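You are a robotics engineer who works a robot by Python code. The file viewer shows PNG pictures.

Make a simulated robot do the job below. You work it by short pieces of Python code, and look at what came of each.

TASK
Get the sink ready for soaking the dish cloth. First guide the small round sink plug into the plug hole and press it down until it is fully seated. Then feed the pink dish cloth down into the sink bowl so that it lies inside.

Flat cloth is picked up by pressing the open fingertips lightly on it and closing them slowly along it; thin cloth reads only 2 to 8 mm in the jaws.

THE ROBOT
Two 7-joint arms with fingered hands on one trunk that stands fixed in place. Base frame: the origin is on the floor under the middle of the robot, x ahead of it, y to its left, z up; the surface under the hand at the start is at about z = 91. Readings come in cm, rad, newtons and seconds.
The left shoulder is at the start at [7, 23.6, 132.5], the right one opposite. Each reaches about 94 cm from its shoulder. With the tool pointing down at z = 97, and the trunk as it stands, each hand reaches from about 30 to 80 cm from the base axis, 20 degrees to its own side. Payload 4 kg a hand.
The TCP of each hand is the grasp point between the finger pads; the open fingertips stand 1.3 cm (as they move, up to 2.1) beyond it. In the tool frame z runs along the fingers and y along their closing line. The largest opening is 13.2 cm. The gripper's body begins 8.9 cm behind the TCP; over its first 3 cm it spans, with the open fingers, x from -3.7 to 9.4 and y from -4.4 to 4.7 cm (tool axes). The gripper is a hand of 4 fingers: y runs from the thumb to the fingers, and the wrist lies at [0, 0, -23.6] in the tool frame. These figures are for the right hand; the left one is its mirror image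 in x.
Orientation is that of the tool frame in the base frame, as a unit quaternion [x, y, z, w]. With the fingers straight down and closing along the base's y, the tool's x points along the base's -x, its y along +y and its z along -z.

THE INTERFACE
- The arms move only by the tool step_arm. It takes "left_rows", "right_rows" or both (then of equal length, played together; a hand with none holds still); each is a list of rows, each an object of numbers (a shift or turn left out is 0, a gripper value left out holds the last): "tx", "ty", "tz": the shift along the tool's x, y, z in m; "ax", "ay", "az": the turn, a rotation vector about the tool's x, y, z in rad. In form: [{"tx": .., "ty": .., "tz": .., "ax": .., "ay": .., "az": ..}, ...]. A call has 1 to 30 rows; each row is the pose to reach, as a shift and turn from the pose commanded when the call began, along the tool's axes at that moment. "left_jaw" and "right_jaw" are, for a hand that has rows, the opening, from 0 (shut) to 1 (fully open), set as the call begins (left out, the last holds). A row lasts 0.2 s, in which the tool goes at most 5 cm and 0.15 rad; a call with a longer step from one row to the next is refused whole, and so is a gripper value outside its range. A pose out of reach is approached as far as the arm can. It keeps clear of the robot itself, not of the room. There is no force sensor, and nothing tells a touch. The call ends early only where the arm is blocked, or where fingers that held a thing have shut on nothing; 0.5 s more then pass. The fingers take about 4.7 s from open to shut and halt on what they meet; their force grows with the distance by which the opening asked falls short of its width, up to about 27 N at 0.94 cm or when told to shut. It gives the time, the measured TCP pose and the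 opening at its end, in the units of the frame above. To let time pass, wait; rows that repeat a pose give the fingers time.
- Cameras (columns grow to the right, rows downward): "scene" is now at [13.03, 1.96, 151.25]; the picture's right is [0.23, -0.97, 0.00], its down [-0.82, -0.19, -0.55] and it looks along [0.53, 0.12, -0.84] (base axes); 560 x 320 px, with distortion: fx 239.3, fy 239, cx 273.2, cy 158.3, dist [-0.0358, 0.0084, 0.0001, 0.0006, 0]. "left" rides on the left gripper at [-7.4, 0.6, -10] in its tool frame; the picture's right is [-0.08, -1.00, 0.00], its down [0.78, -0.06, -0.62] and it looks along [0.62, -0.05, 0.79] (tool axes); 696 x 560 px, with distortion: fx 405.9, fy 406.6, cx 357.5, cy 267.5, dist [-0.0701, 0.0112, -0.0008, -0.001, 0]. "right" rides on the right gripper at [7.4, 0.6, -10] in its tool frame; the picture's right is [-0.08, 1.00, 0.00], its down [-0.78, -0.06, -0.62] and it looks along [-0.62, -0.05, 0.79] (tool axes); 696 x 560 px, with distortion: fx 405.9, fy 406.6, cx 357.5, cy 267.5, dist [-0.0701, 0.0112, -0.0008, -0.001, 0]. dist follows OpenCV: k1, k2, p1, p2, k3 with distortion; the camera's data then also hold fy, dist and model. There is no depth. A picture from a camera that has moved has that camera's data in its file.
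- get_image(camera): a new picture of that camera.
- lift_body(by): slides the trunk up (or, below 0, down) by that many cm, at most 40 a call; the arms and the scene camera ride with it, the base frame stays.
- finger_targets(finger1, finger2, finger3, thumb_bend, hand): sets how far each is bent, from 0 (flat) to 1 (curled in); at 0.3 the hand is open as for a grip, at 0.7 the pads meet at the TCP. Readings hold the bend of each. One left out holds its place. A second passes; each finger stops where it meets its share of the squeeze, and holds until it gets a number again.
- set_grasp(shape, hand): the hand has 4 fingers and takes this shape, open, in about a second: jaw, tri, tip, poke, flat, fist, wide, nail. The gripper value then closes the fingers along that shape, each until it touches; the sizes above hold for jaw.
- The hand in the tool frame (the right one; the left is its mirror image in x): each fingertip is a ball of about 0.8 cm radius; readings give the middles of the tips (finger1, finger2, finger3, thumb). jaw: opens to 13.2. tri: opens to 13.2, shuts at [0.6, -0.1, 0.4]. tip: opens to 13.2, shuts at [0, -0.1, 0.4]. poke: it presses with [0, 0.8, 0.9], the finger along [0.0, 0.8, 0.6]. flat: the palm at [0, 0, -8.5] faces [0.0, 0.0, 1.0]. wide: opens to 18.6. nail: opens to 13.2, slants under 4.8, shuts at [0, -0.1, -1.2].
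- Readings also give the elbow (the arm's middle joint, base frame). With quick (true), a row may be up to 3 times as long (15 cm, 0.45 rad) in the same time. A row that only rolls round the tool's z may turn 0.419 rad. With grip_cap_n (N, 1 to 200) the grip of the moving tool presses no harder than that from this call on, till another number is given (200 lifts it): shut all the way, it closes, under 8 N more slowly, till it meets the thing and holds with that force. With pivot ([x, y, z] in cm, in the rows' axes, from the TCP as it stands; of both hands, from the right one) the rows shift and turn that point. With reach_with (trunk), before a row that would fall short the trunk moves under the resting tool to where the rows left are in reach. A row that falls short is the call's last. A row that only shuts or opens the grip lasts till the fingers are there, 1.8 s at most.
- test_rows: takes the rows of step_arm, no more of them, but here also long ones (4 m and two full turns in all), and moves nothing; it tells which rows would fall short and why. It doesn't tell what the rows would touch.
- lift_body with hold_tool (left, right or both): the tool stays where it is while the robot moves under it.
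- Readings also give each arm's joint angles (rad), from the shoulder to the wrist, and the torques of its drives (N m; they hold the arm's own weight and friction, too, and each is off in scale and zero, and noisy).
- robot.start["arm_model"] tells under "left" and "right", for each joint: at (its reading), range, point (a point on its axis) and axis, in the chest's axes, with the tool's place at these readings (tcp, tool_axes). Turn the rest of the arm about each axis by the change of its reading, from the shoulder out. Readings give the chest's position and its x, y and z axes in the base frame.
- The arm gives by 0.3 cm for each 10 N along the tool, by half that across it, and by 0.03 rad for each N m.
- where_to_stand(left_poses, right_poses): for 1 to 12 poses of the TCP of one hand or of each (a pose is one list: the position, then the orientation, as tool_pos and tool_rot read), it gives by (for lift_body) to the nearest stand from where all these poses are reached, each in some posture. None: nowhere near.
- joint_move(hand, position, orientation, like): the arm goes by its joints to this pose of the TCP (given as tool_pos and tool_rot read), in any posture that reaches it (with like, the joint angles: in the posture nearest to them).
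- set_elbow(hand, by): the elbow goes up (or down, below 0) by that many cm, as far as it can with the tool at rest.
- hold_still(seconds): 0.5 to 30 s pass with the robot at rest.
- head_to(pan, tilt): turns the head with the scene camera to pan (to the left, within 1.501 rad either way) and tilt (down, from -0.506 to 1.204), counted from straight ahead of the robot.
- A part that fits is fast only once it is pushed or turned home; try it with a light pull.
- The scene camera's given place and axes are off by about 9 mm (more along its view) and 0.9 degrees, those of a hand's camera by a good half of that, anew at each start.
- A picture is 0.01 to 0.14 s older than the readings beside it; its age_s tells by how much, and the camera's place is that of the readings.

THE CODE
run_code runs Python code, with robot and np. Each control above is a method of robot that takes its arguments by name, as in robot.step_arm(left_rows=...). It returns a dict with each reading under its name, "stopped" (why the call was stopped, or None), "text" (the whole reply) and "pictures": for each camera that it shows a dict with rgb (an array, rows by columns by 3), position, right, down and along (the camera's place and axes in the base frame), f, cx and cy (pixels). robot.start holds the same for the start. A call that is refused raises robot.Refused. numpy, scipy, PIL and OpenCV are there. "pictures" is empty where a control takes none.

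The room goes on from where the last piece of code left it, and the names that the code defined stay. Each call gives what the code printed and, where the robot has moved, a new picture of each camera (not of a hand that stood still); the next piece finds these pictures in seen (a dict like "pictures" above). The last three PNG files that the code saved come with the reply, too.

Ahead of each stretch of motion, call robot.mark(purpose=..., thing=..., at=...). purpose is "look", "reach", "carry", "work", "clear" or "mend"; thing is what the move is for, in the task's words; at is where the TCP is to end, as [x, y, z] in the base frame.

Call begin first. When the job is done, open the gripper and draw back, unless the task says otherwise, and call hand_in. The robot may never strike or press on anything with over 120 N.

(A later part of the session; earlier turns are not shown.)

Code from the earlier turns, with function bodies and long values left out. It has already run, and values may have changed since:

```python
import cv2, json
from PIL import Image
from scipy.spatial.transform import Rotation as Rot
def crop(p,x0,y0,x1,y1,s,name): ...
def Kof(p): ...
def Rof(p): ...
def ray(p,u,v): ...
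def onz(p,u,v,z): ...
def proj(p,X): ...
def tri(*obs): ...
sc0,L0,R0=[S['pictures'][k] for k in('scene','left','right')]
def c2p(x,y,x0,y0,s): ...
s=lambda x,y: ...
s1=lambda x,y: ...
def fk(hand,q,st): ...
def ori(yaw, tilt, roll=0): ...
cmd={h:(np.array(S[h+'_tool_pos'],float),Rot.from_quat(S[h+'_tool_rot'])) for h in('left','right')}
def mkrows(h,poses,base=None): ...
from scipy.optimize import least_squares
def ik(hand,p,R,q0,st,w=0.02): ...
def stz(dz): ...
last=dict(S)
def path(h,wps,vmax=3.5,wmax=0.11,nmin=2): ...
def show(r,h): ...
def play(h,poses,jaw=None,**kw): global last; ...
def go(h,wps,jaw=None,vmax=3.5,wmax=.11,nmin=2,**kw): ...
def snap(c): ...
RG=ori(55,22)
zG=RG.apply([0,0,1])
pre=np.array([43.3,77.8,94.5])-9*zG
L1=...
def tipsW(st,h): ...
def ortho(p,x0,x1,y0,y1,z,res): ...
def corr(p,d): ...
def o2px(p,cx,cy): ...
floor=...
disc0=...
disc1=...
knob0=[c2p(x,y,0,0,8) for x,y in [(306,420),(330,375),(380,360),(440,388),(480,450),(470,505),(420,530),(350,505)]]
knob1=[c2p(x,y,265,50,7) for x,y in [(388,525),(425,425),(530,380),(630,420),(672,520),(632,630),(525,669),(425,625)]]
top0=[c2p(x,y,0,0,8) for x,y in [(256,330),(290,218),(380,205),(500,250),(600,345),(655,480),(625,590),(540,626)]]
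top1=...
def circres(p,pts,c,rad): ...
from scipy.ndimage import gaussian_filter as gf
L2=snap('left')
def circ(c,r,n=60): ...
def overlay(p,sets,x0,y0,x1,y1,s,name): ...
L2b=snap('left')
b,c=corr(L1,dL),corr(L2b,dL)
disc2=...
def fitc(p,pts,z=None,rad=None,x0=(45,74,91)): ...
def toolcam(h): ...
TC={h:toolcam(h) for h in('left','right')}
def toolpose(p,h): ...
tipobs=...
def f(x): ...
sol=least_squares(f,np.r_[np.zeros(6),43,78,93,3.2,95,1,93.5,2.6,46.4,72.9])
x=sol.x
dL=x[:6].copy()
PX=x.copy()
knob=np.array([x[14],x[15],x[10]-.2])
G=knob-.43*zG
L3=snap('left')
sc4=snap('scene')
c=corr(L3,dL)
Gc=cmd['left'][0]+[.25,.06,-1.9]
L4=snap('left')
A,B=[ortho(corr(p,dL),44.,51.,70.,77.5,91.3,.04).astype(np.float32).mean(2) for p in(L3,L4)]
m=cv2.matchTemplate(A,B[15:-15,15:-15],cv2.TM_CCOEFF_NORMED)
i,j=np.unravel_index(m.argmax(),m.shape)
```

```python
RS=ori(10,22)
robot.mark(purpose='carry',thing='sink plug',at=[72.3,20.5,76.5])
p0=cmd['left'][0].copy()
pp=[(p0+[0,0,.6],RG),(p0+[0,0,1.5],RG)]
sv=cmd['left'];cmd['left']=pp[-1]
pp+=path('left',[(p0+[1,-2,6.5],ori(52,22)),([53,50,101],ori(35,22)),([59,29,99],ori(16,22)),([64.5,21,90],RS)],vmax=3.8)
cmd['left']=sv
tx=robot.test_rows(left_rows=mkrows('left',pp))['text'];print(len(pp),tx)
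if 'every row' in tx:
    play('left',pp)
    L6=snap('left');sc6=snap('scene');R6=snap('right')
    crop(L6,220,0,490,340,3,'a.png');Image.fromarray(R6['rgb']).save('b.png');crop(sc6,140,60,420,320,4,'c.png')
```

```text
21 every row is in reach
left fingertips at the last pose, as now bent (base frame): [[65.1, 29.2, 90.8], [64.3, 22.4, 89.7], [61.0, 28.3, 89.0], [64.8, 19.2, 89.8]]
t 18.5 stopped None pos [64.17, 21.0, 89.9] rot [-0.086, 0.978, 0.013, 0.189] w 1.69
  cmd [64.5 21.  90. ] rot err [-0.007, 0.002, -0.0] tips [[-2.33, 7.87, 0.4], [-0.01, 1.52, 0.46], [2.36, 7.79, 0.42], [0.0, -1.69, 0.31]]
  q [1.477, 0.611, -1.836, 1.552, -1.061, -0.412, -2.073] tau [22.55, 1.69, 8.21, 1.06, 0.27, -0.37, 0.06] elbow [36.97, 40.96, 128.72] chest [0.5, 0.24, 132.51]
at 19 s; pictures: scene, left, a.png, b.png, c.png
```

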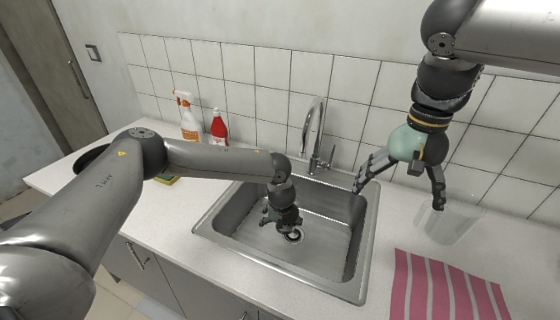

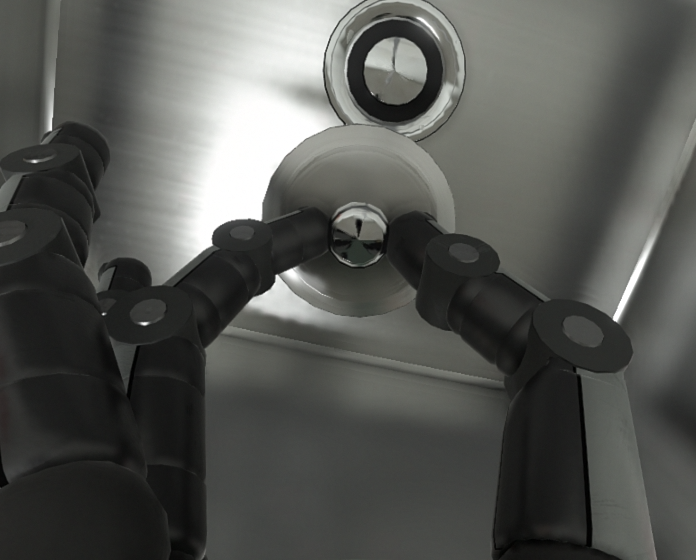

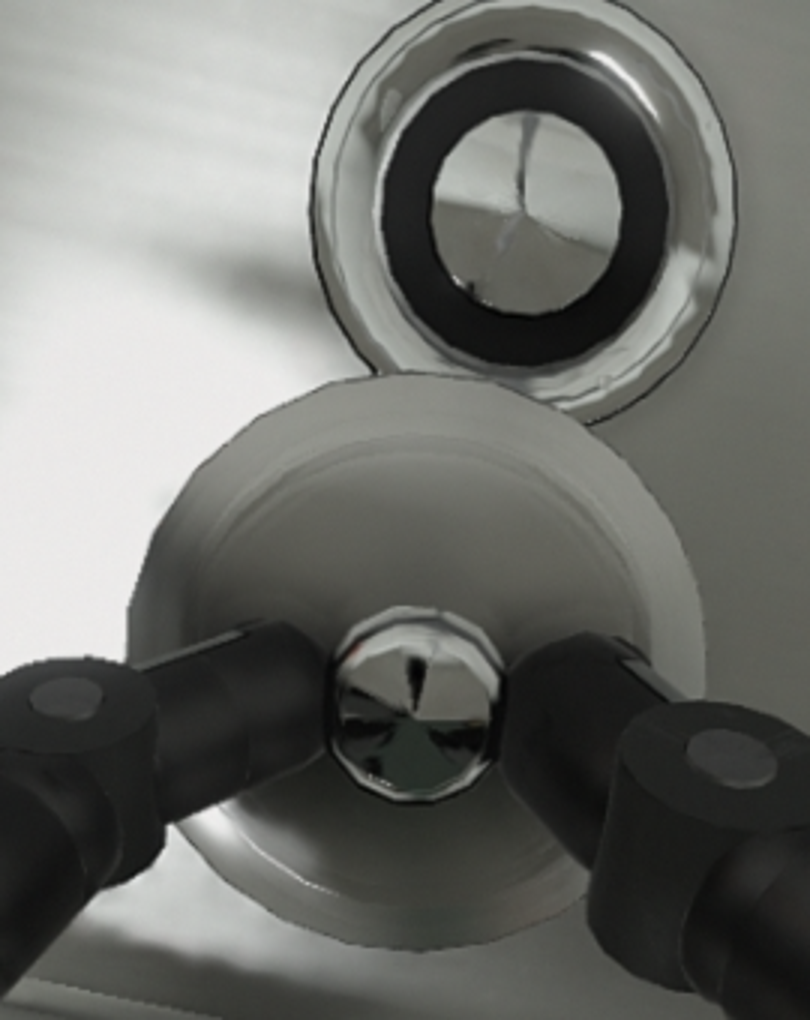

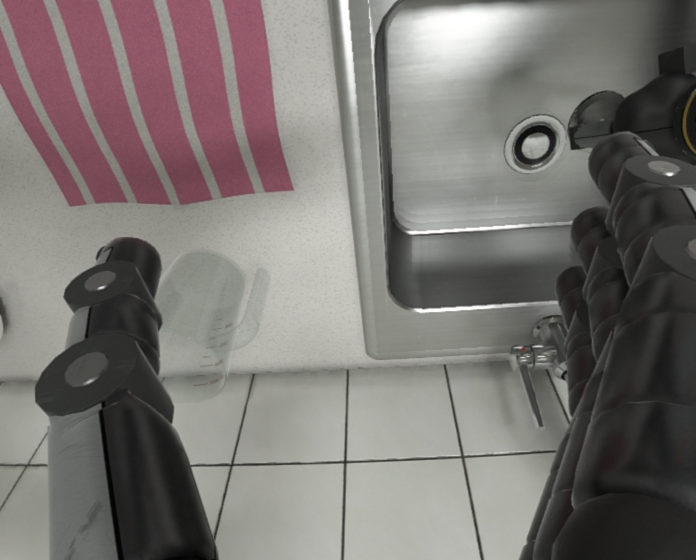

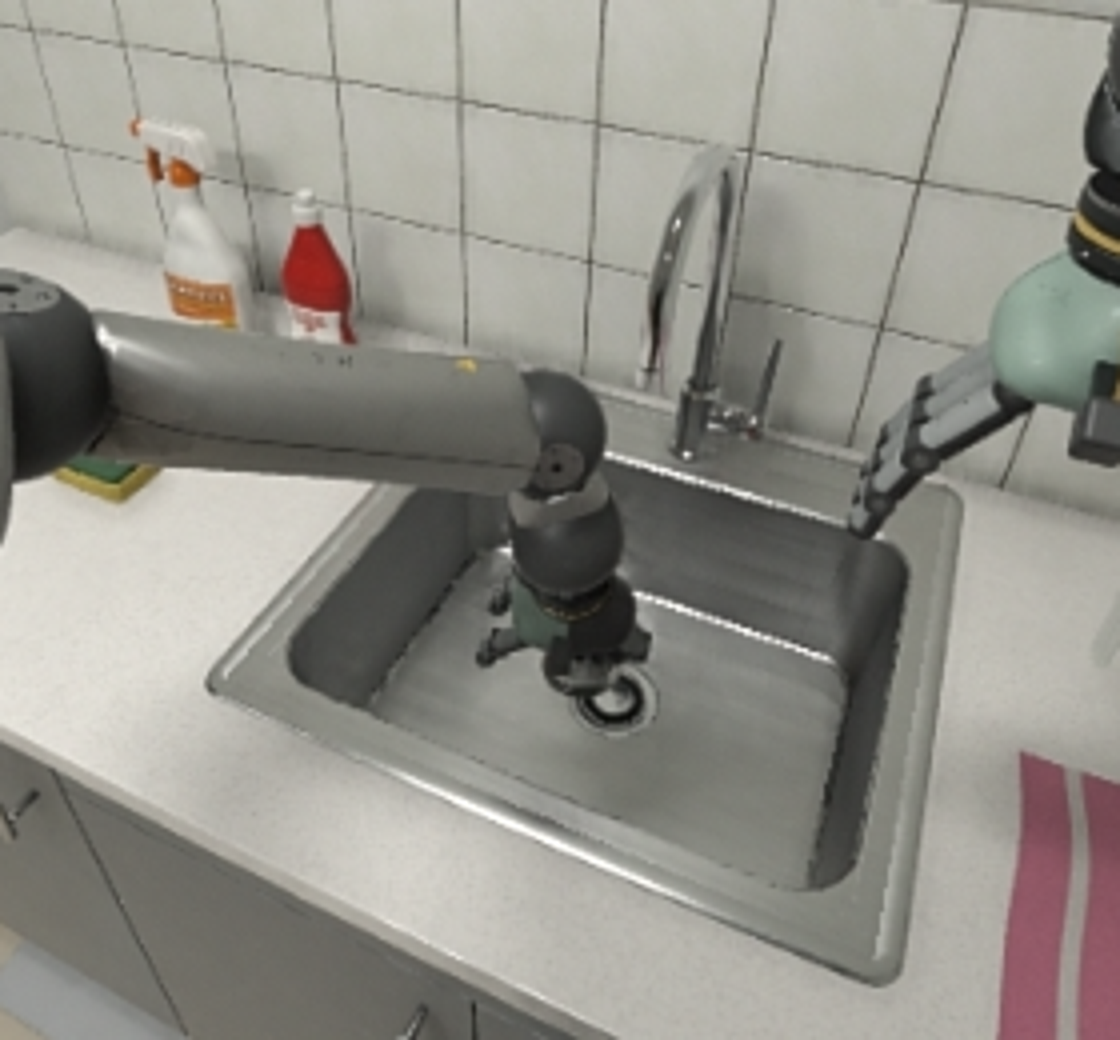

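```python
ring6=[c2p(x,y,220,0,3) for x,y in [(310,220),(325,130),(375,48),(440,0),(620,3),(690,65),(728,145),(738,215),(715,315),(660,385),(590,424),(372,368),(325,295)]]
blk6=[c2p(x,y,220,0,3) for x,y in [(381,215),(405,125),(460,72),(530,57),(600,77),(655,145),(669,215),(640,305),(580,355),(520,366),(440,335),(395,275)]]
ringR=[c2p(x,y,480,90,8) for x,y in [(190,480),(215,375),(290,280),(390,215),(490,192),(590,210),(660,275),(688,380),(660,485),(580,585),(480,648),(380,667),(280,645),(210,570)]]
blkR=[c2p(x,y,480,90,8) for x,y in [(273,470),(300,380),(380,303),(480,277),(570,315),(605,400),(580,485),(510,560),(410,594),(310,560)]]
def fit2(obs,x0):
    def f(x): return sum([circres(p,pts,x[:3],x[3]) for p,pts in obs],[])
    r=least_squares(f,x0);return r.x,np.std(r.fun)
c6=corr(L6,dL)
print(fit2([(c6,ring6),(R0,ringR)],[72,20,74,4]),fit2([(c6,blk6),(R0,blkR)],[72,20,74,3]))
for z in (72,73,74,75): print(fitc(c6,ring6,z=z,x0=(72,20,74)),fitc(R0,ringR,z=z,x0=(72,20,74)))
crop(R6,545,60,675,180,8,'a.png')
print(toolpose(L6,'left')[0])
```

```text
(array([72.24, 20.08, 74.67,  4.5 ]), np.float64(0.03595429314970626)) (array([72.26, 20.09, 74.68,  3.02]), np.float64(0.018294586310188793))
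(array([72.76, 19.88, 72.  ,  4.91]), np.float64(0.02455591228012396)) (array([73.35, 21.21, 72.  ,  4.73]), np.float64(0.029400532492560333))
(array([72.56, 19.95, 73.  ,  4.75]), np.float64(0.023736713619123988)) (array([72.94, 20.79, 73.  ,  4.65]), np.float64(0.028908226188264118))
(array([72.36, 20.03, 74.  ,  4.58]), np.float64(0.022917514958123227)) (array([72.52, 20.37, 74.  ,  4.57]), np.float64(0.028415919883969284))
(array([72.17, 20.1 , 75.  ,  4.42]), np.float64(0.02209831629712492)) (array([72.1 , 19.94, 75.  ,  4.49]), np.float64(0.027923613579673056))
[64.27 21.03 90.01]
at 19 s; pictures: a.png
```

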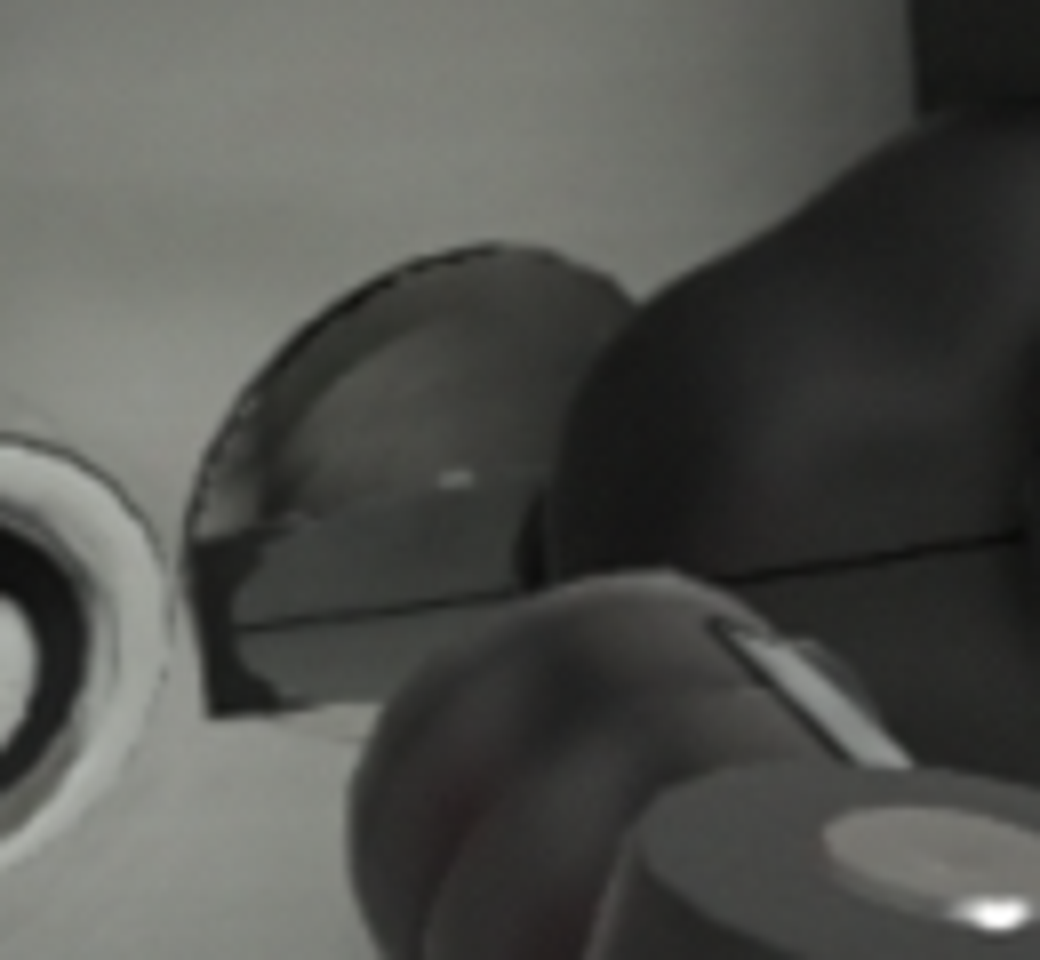

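```python
def lift(by):
    global last
    z0=np.array(last['chest position']);r=robot.lift_body(by=by);last=r
    for h in cmd: cmd[h]=(cmd[h][0]+[0,0,by],cmd[h][1])
    print(np.array(r['chest position'])-z0);show(r,'left');return r
discH=[c2p(x,y,220,0,3) for x,y in [(127,630),(160,520),(260,415),(350,377),(430,372),(520,392),(620,455),(685,555),(706,660),(585,895),(500,938),(415,951),(300,925),(210,870)]]
pc,_=fitc(c6,discH,rad=PX[9],x0=(64,21,88));off=pc[:3]-cmd['left'][0];print('plug rim rel. to cmd',off,_)
robot.mark(purpose='carry',thing='sink plug',at=[72.1,20.1,77.5])
lift(-7)
L7=snap('left')
hole=np.array([72.25,20.09,74.7])
T=np.r_[hole[:2]-off[:2],80.2]
go('left',[(T,RS)],vmax=2.4)
L8=snap('left');sc8=snap('scene');R8=snap('right')
overlay(corr(L7,dL),[(circ(hole,4.5),'red'),(circ(hole,3.02),'lime')],250,0,550,200,4,'a.png')
overlay(corr(L8,dL),[(circ(hole,4.5),'red'),(circ(hole,3.02),'lime')],220,60,490,340,4,'b.png')
crop(R8,480,90,680,260,6,'c.png');print(toolpose(L8,'left')[0])
```

```text
plug rim rel. to cmd [-0.03 -0.01 -2.03] 0.014276186437215888
[ 0.06 -0.13 -7.03]
t 19.9 stopped None pos [64.27, 20.94, 82.97] rot [-0.086, 0.978, 0.014, 0.188] w 1.69
  cmd [64.5 21.  83. ] rot err [-0.006, 0.004, -0.0] tips [[-2.33, 7.87, 0.4], [-0.01, 1.52, 0.46], [2.36, 7.79, 0.42], [0.0, -1.69, 0.31]]
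  q [1.466, 0.614, -1.817, 1.552, -1.075, -0.419, -2.077] tau [22.51, 1.5, 7.97, 0.74, 0.3, -0.4, 0.03] elbow [36.89, 41.09, 121.76] chest [0.56, 0.11, 125.48]
t 21.4 stopped None pos [72.06, 20.23, 80.33] rot [-0.085, 0.978, 0.018, 0.19] w 1.69
  cmd [72.28 20.1  80.2 ] rot err [0.003, 0.0, -0.001] tips [[-2.33, 7.87, 0.4], [-0.01, 1.52, 0.46], [2.36, 7.79, 0.42], [0.0, -1.69, 0.31]]
  q [1.422, 0.412, -1.838, 1.119, -0.974, -0.288, -2.274] tau [25.32, 2.32, 6.92, 0.69, 0.43, -0.46, 0.12] elbow [39.45, 34.93, 119.8] chest [0.61, 0.07, 125.49]
[71.96 20.23 80.29]
at 21 s; pictures: scene, right, left, a.png, b.png, c.png
```

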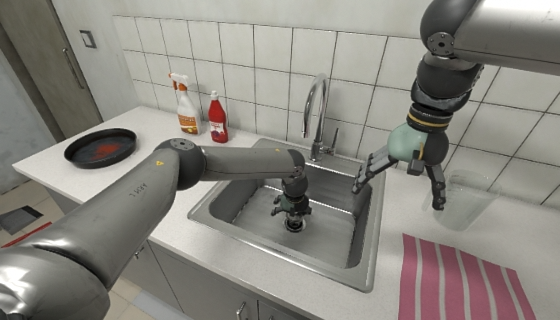

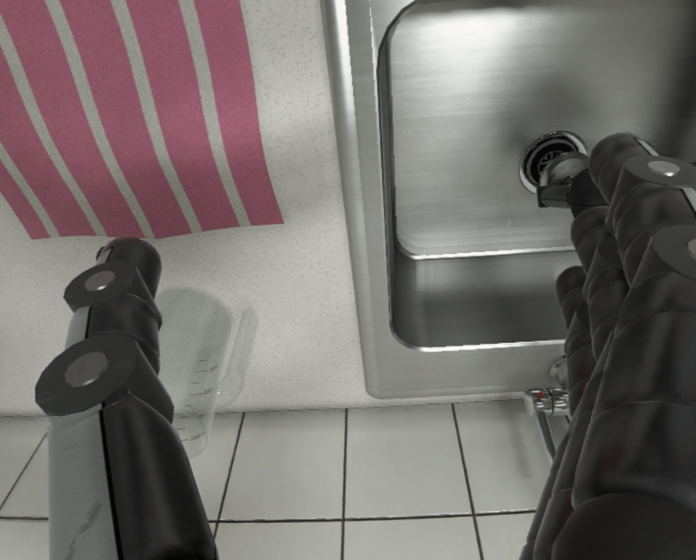

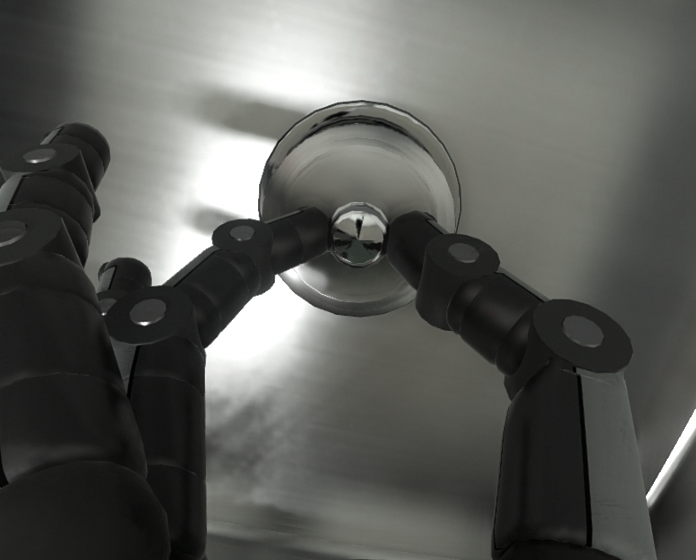

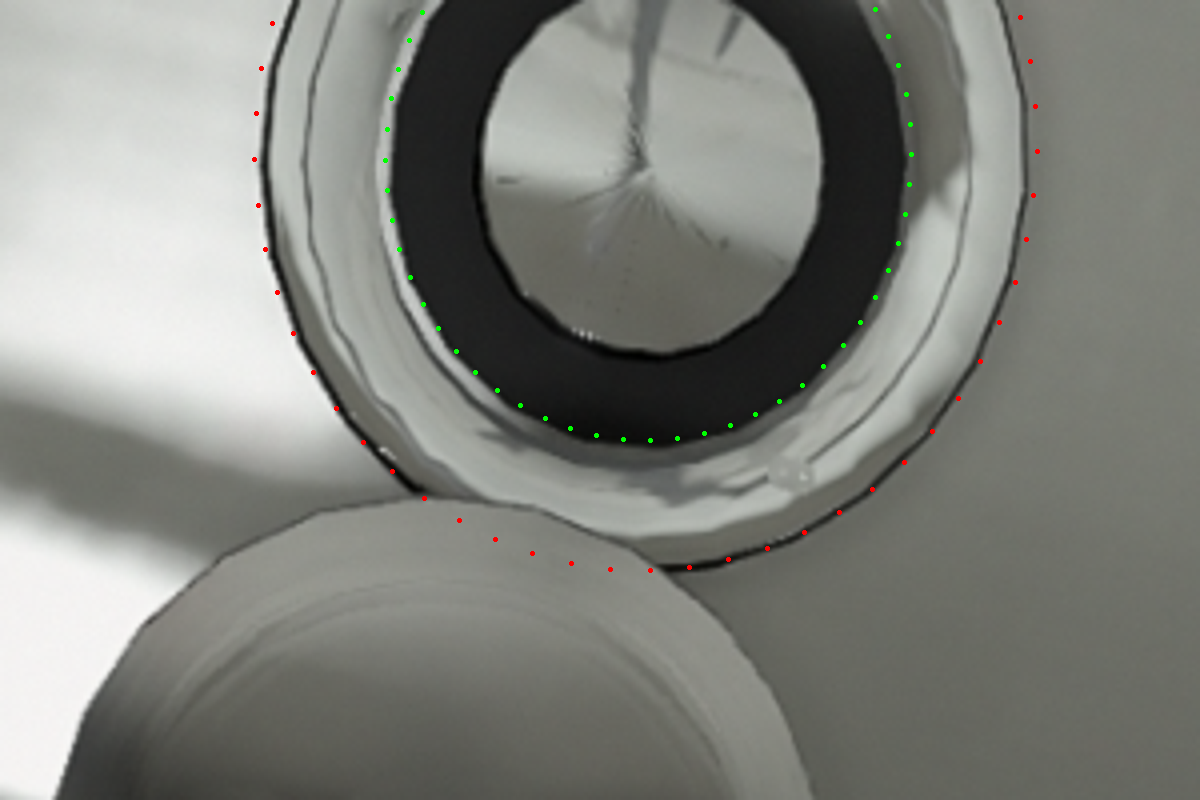

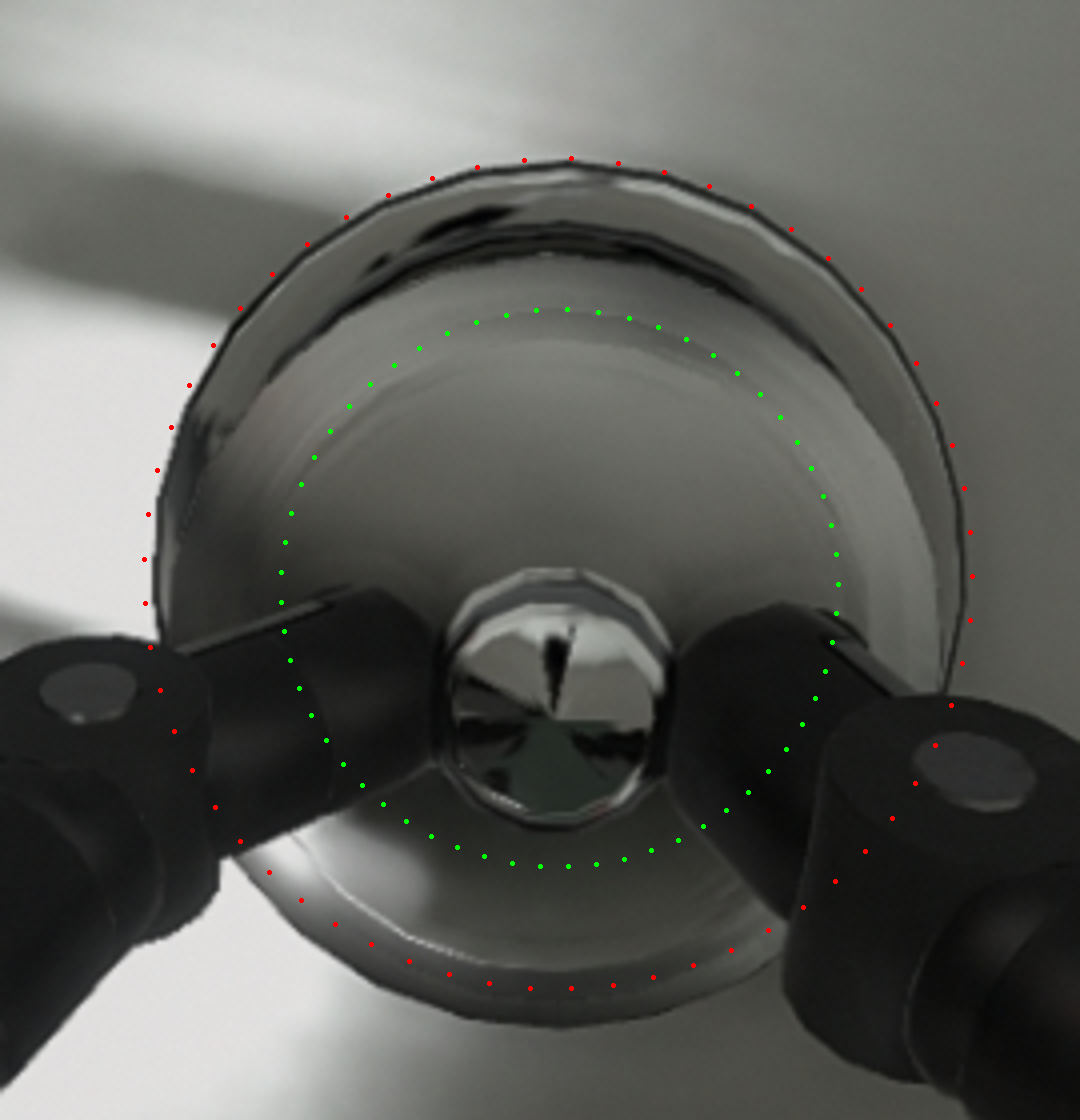

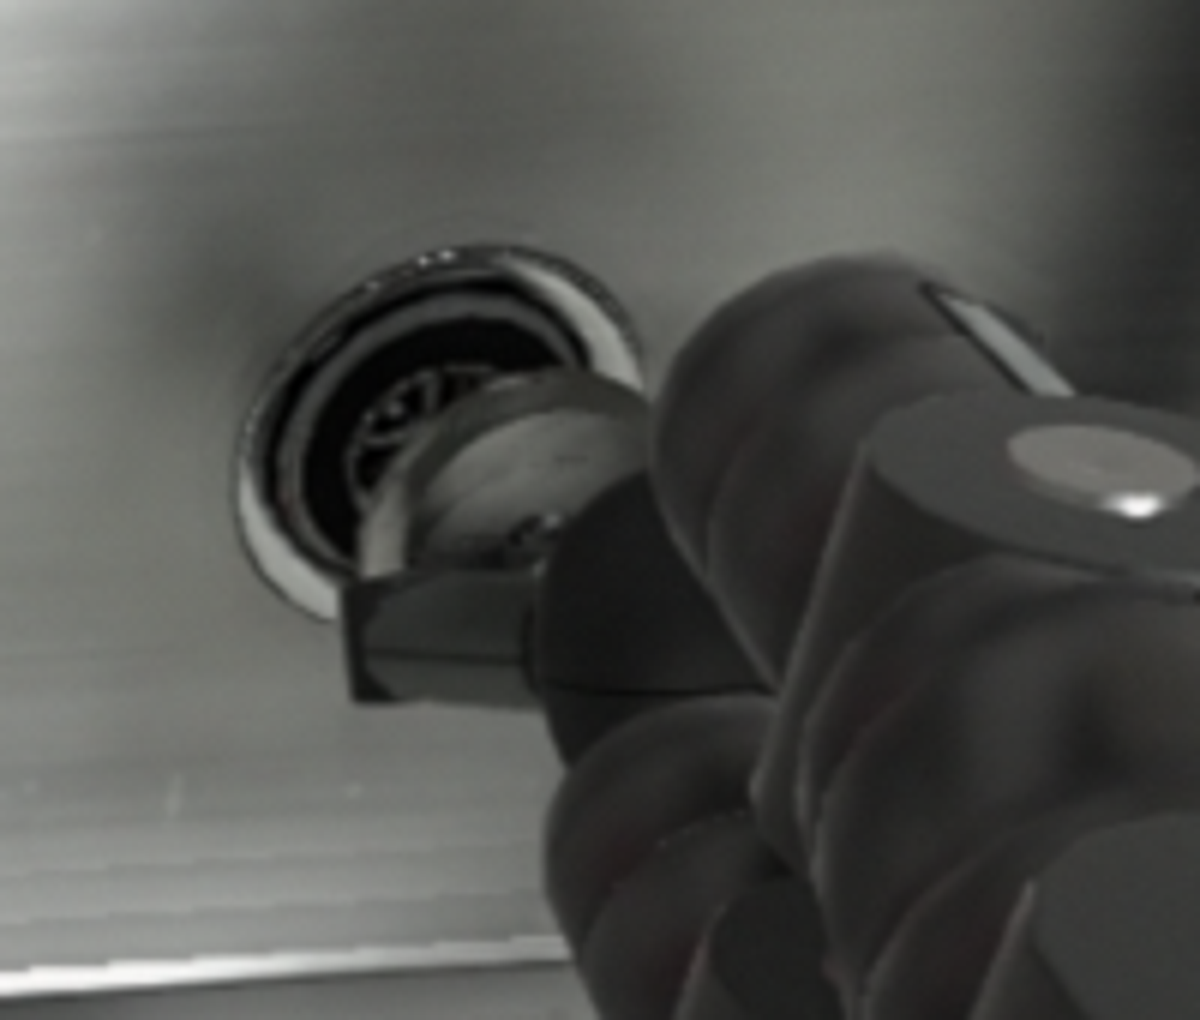

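```python
ring7=[c2p(x,y,250,0,4) for x,y in [(297,0),(272,70),(262,160),(272,250),(305,350),(360,432),(420,493),(680,572),(770,549),(870,492),(950,400),(1005,290),(1028,180),(1022,90),(1002,0)]]
blk7=[c2p(x,y,250,0,4) for x,y in [(430,0),(398,100),(391,190),(420,300),(500,395),(640,447),(760,420),(850,335),(895,240),(906,160),(890,70),(860,0)]]
ring8=[c2p(x,y,220,60,4) for x,y in [(160,635),(152,570),(170,440),(230,325),(310,246),(400,192),(480,168),(570,160),(665,172),(750,207),(830,262),(900,350),(950,460),(966,580),(944,690)]]
c7,c8=corr(L7,dL),corr(L8,dL)
H,e=fit2([(c6,ring6),(c7,ring7),(c8,ring8)],[72,20,74,4]);print(H,e,fit2([(c6,blk6),(c7,blk7)],[72,20,74,3]))
h8,_=fitc(c8,ring8,rad=H[3],x0=(72,20,74));p8,_=fitc(c8,discH,rad=PX[9],x0=(72,20,78));print(h8,p8)
knobH=[c2p(x,y,220,60,4) for x,y in [(555,567),(470,600),(437,690),(470,790),(555,831),(640,795),(675,690),(645,605)]]
print('knob',fitc(c8,knobH,z=p8[2]+1.86,x0=(72,20,78)))
```

```text
[72.28 20.06 74.33  4.51] 0.03517592659246875 (array([72.48, 19.99, 73.56,  3.15]), np.float64(0.02866922980313649))
[72.29 20.09 74.28  4.51] [72.15 20.21 78.25  3.4 ]
knob (array([72.2 , 20.26, 80.11,  0.98]), np.float64(0.0381570071051363))
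at 21 s; pictures: none, as the robot has not moved
```

```python
def force(r,r0,h='left'):
    q=np.array(r[h+'_joint angles']);P=fk(h,q,r)[0]
    J=np.array([(fk(h,q+1e-4*np.eye(7)[i],r)[0]-P)/1e-4/100 for i in range(7)])
    dt=np.array(r[h+'_joint torques'])-np.array(r0[h+'_joint torques']);w=np.array([1,1,2,2,4,4,4.])
    return np.linalg.lstsq(J*w[:,None],-dt*w,rcond=None)[0]
free=last
T2=cmd['left'][0]+[.11,-.14,-3.7]
robot.mark(purpose='carry',thing='sink plug',at=T2.tolist())
go('left',[(T2+[0,0,2],RS),(T2,RS)],vmax=1.0)
print('F',force(last,free))
L9=snap('left');R9=snap('right')
overlay(corr(L9,dL),[(circ(H[:3],H[3]),'red')],210,80,510,360,4,'a.png')
crop(R9,500,110,620,220,8,'c.png');print(toolpose(L9,'left')[0])
```

```text
t 23.1 stopped None pos [72.16, 19.83, 76.43] rot [-0.084, 0.978, 0.018, 0.19] w 1.69
  cmd [72.39 19.96 76.5 ] rot err [0.003, 0.0, -0.003] tips [[-2.33, 7.87, 0.4], [-0.01, 1.52, 0.46], [2.36, 7.79, 0.42], [0.0, -1.69, 0.31]]
  q [1.358, 0.368, -1.864, 1.028, -0.895, -0.283, -2.311] tau [24.5, 2.28, 5.43, -0.2, 0.22, -0.34, 0.05] elbow [39.42, 33.16, 117.47] chest [0.55, -0.07, 125.36]
F [-1.17 -0.97  3.62]
[72.05 19.85 76.35]
at 23 s; pictures: scene, left, a.png, c.png
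```

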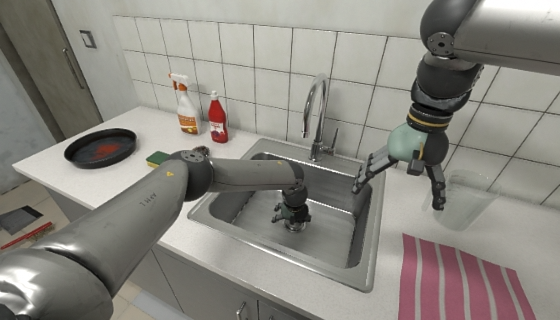

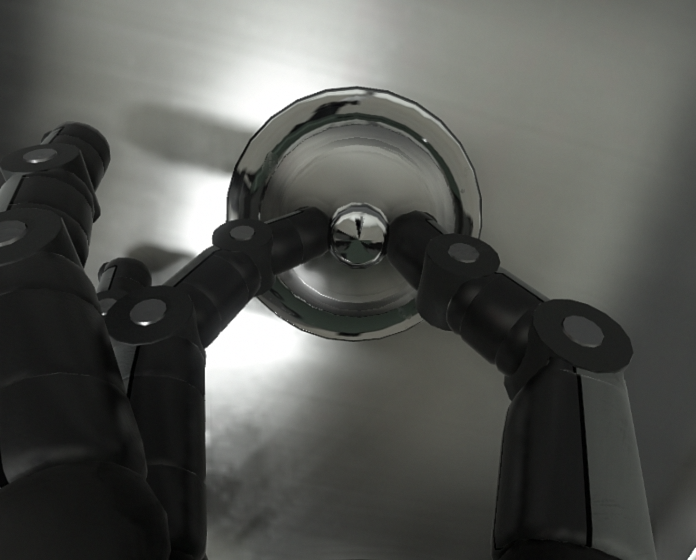

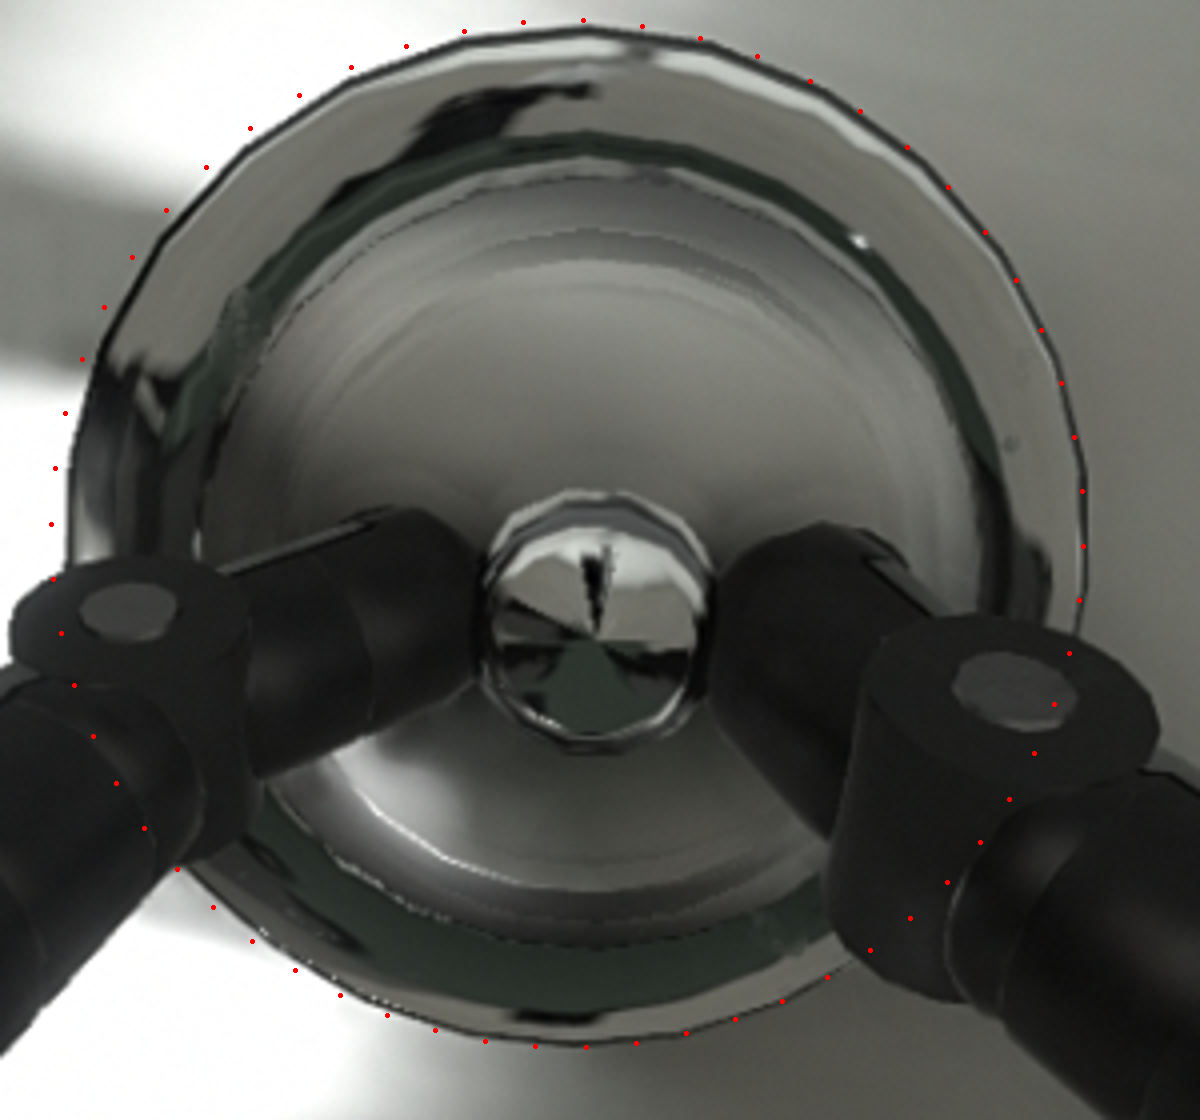

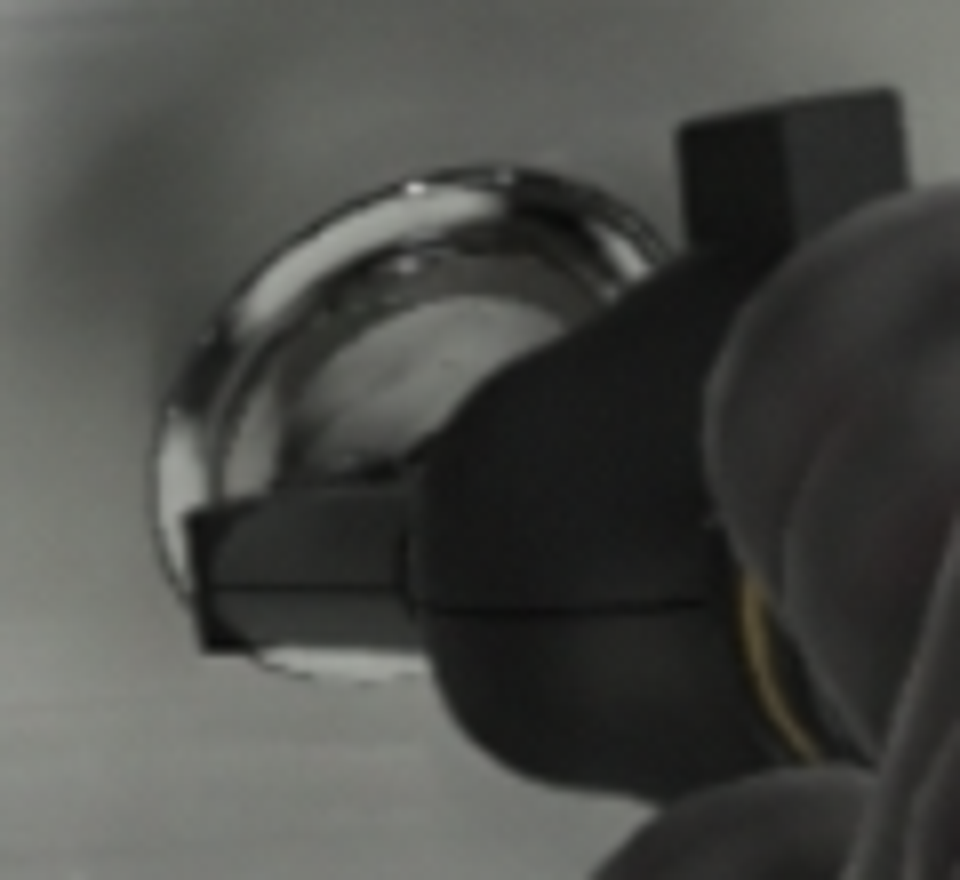

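```python
ring9=[c2p(x,y,210,80,4) for x,y in [(67,560),(68,465),(100,345),(162,238),(245,148),(350,78),(465,37),(585,24),(702,38),(820,84),(920,157),(1000,250),(1058,360),(1088,480),(1086,600),(180,865),(300,970),(440,1030),(585,1047),(740,1020),(865,952)]]
c9=corr(L9,dL)
h9,_=fitc(c9,ring9,rad=H[3],x0=(72,20,74));p9,_=fitc(c9,discH,rad=PX[9],x0=(72,20,78));print(h9,p9)
d=np.clip(h9[:2]-p9[:2],-.25,.25)
T3=cmd['left'][0]+[d[0],d[1],-.8]
robot.mark(purpose='work',thing='sink plug',at=T3.tolist())
play('left',[(T3+[0,0,z],RS) for z in(.7,.5,.25,0)])
print('F',force(last,free))
L10=snap('left');R10=snap('right')
overlay(corr(L10,dL),[(circ(H[:3],H[3]),'red')],210,80,510,360,4,'a.png')
crop(R10,500,110,620,220,8,'c.png');print(toolpose(L10,'left')[0])
```

```text
[72.27 19.98 74.26  4.51] [72.24 19.84 74.3   3.4 ]
t 24.3 stopped None pos [72.18, 20.01, 76.09] rot [-0.087, 0.977, 0.019, 0.193] w 1.78
  cmd [72.43 20.11 75.7 ] rot err [0.005, -0.006, 0.004] tips [[-2.33, 7.87, 0.4], [-0.01, 1.52, 0.46], [2.36, 7.79, 0.42], [-0.05, -1.71, 0.24]]
  q [1.351, 0.361, -1.866, 1.009, -0.887, -0.278, -2.318] tau [18.99, 1.89, 3.2, 0.16, -0.05, 0.12, 0.08] elbow [39.76, 33.07, 117.17] chest [0.38, -0.09, 125.53]
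F [-3.03 -0.5  13.63]
[72.14 19.87 76.23]
at 24 s; pictures: scene, a.png, c.png
```

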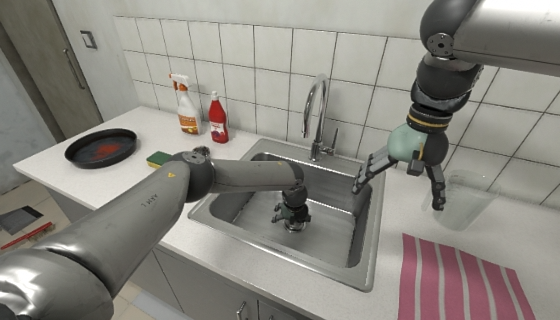

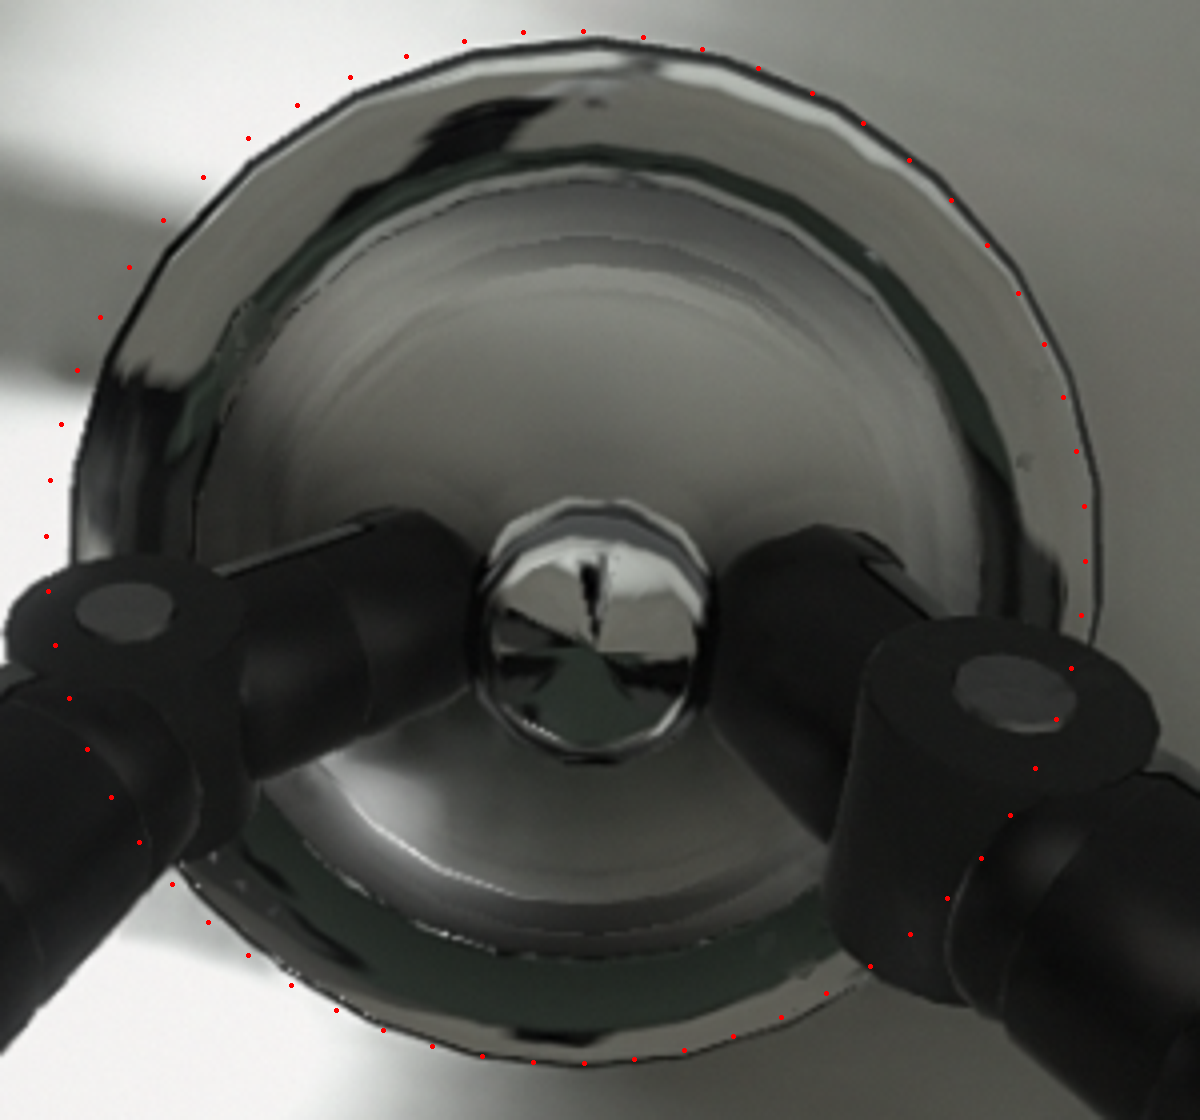

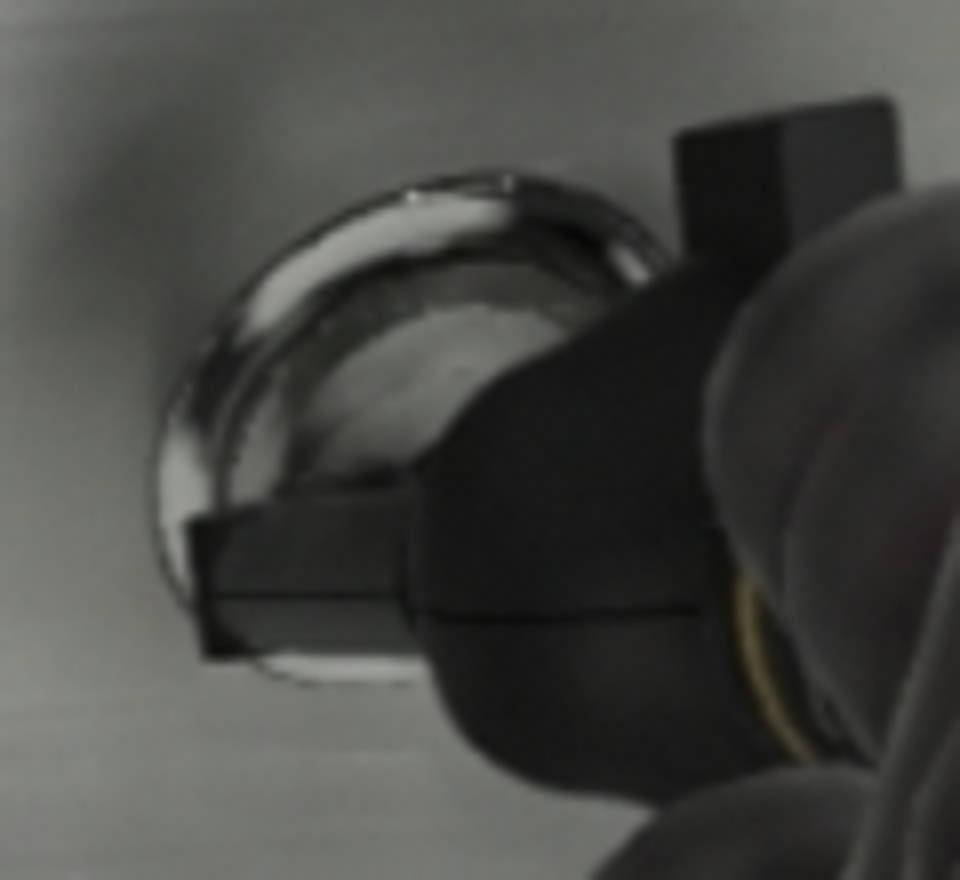

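```python
T4=cmd['left'][0]+[0,0,-.8]
robot.mark(purpose='work',thing='sink plug',at=T4.tolist())
play('left',[(T4+[0,0,z],RS) for z in(.55,.25,0)],grip_cap_n=24)
print('F',force(last,free))
L11=snap('left');R11=snap('right')
overlay(corr(L11,dL),[(circ(H[:3],H[3]),'red')],210,80,510,360,4,'a.png')
Image.fromarray(L11['rgb']).save('b.png')
crop(R11,500,110,620,220,8,'c.png');print(toolpose(L11,'left')[0])
```

```text
t 25.1 stopped None pos [72.26, 20.07, 76.08] rot [-0.087, 0.977, 0.016, 0.196] w 1.89
  cmd [72.43 20.11 74.9 ] rot err [-0.001, -0.012, 0.003] tips [[-2.36, 7.66, 0.36], [-0.06, 1.49, 0.41], [2.37, 7.77, 0.48], [0.0, -1.57, 0.18]]
  q [1.346, 0.361, -1.866, 1.004, -0.873, -0.276, -2.321] tau [9.37, 1.38, -0.3, 0.75, -0.88, 0.84, -0.12] elbow [39.5, 33.06, 116.94] chest [0.12, 0.02, 125.46]
F [-4.98 -0.03 29.24]
[72.14 20.04 76.17]
at 25 s; pictures: scene, a.png, b.png, c.png
```

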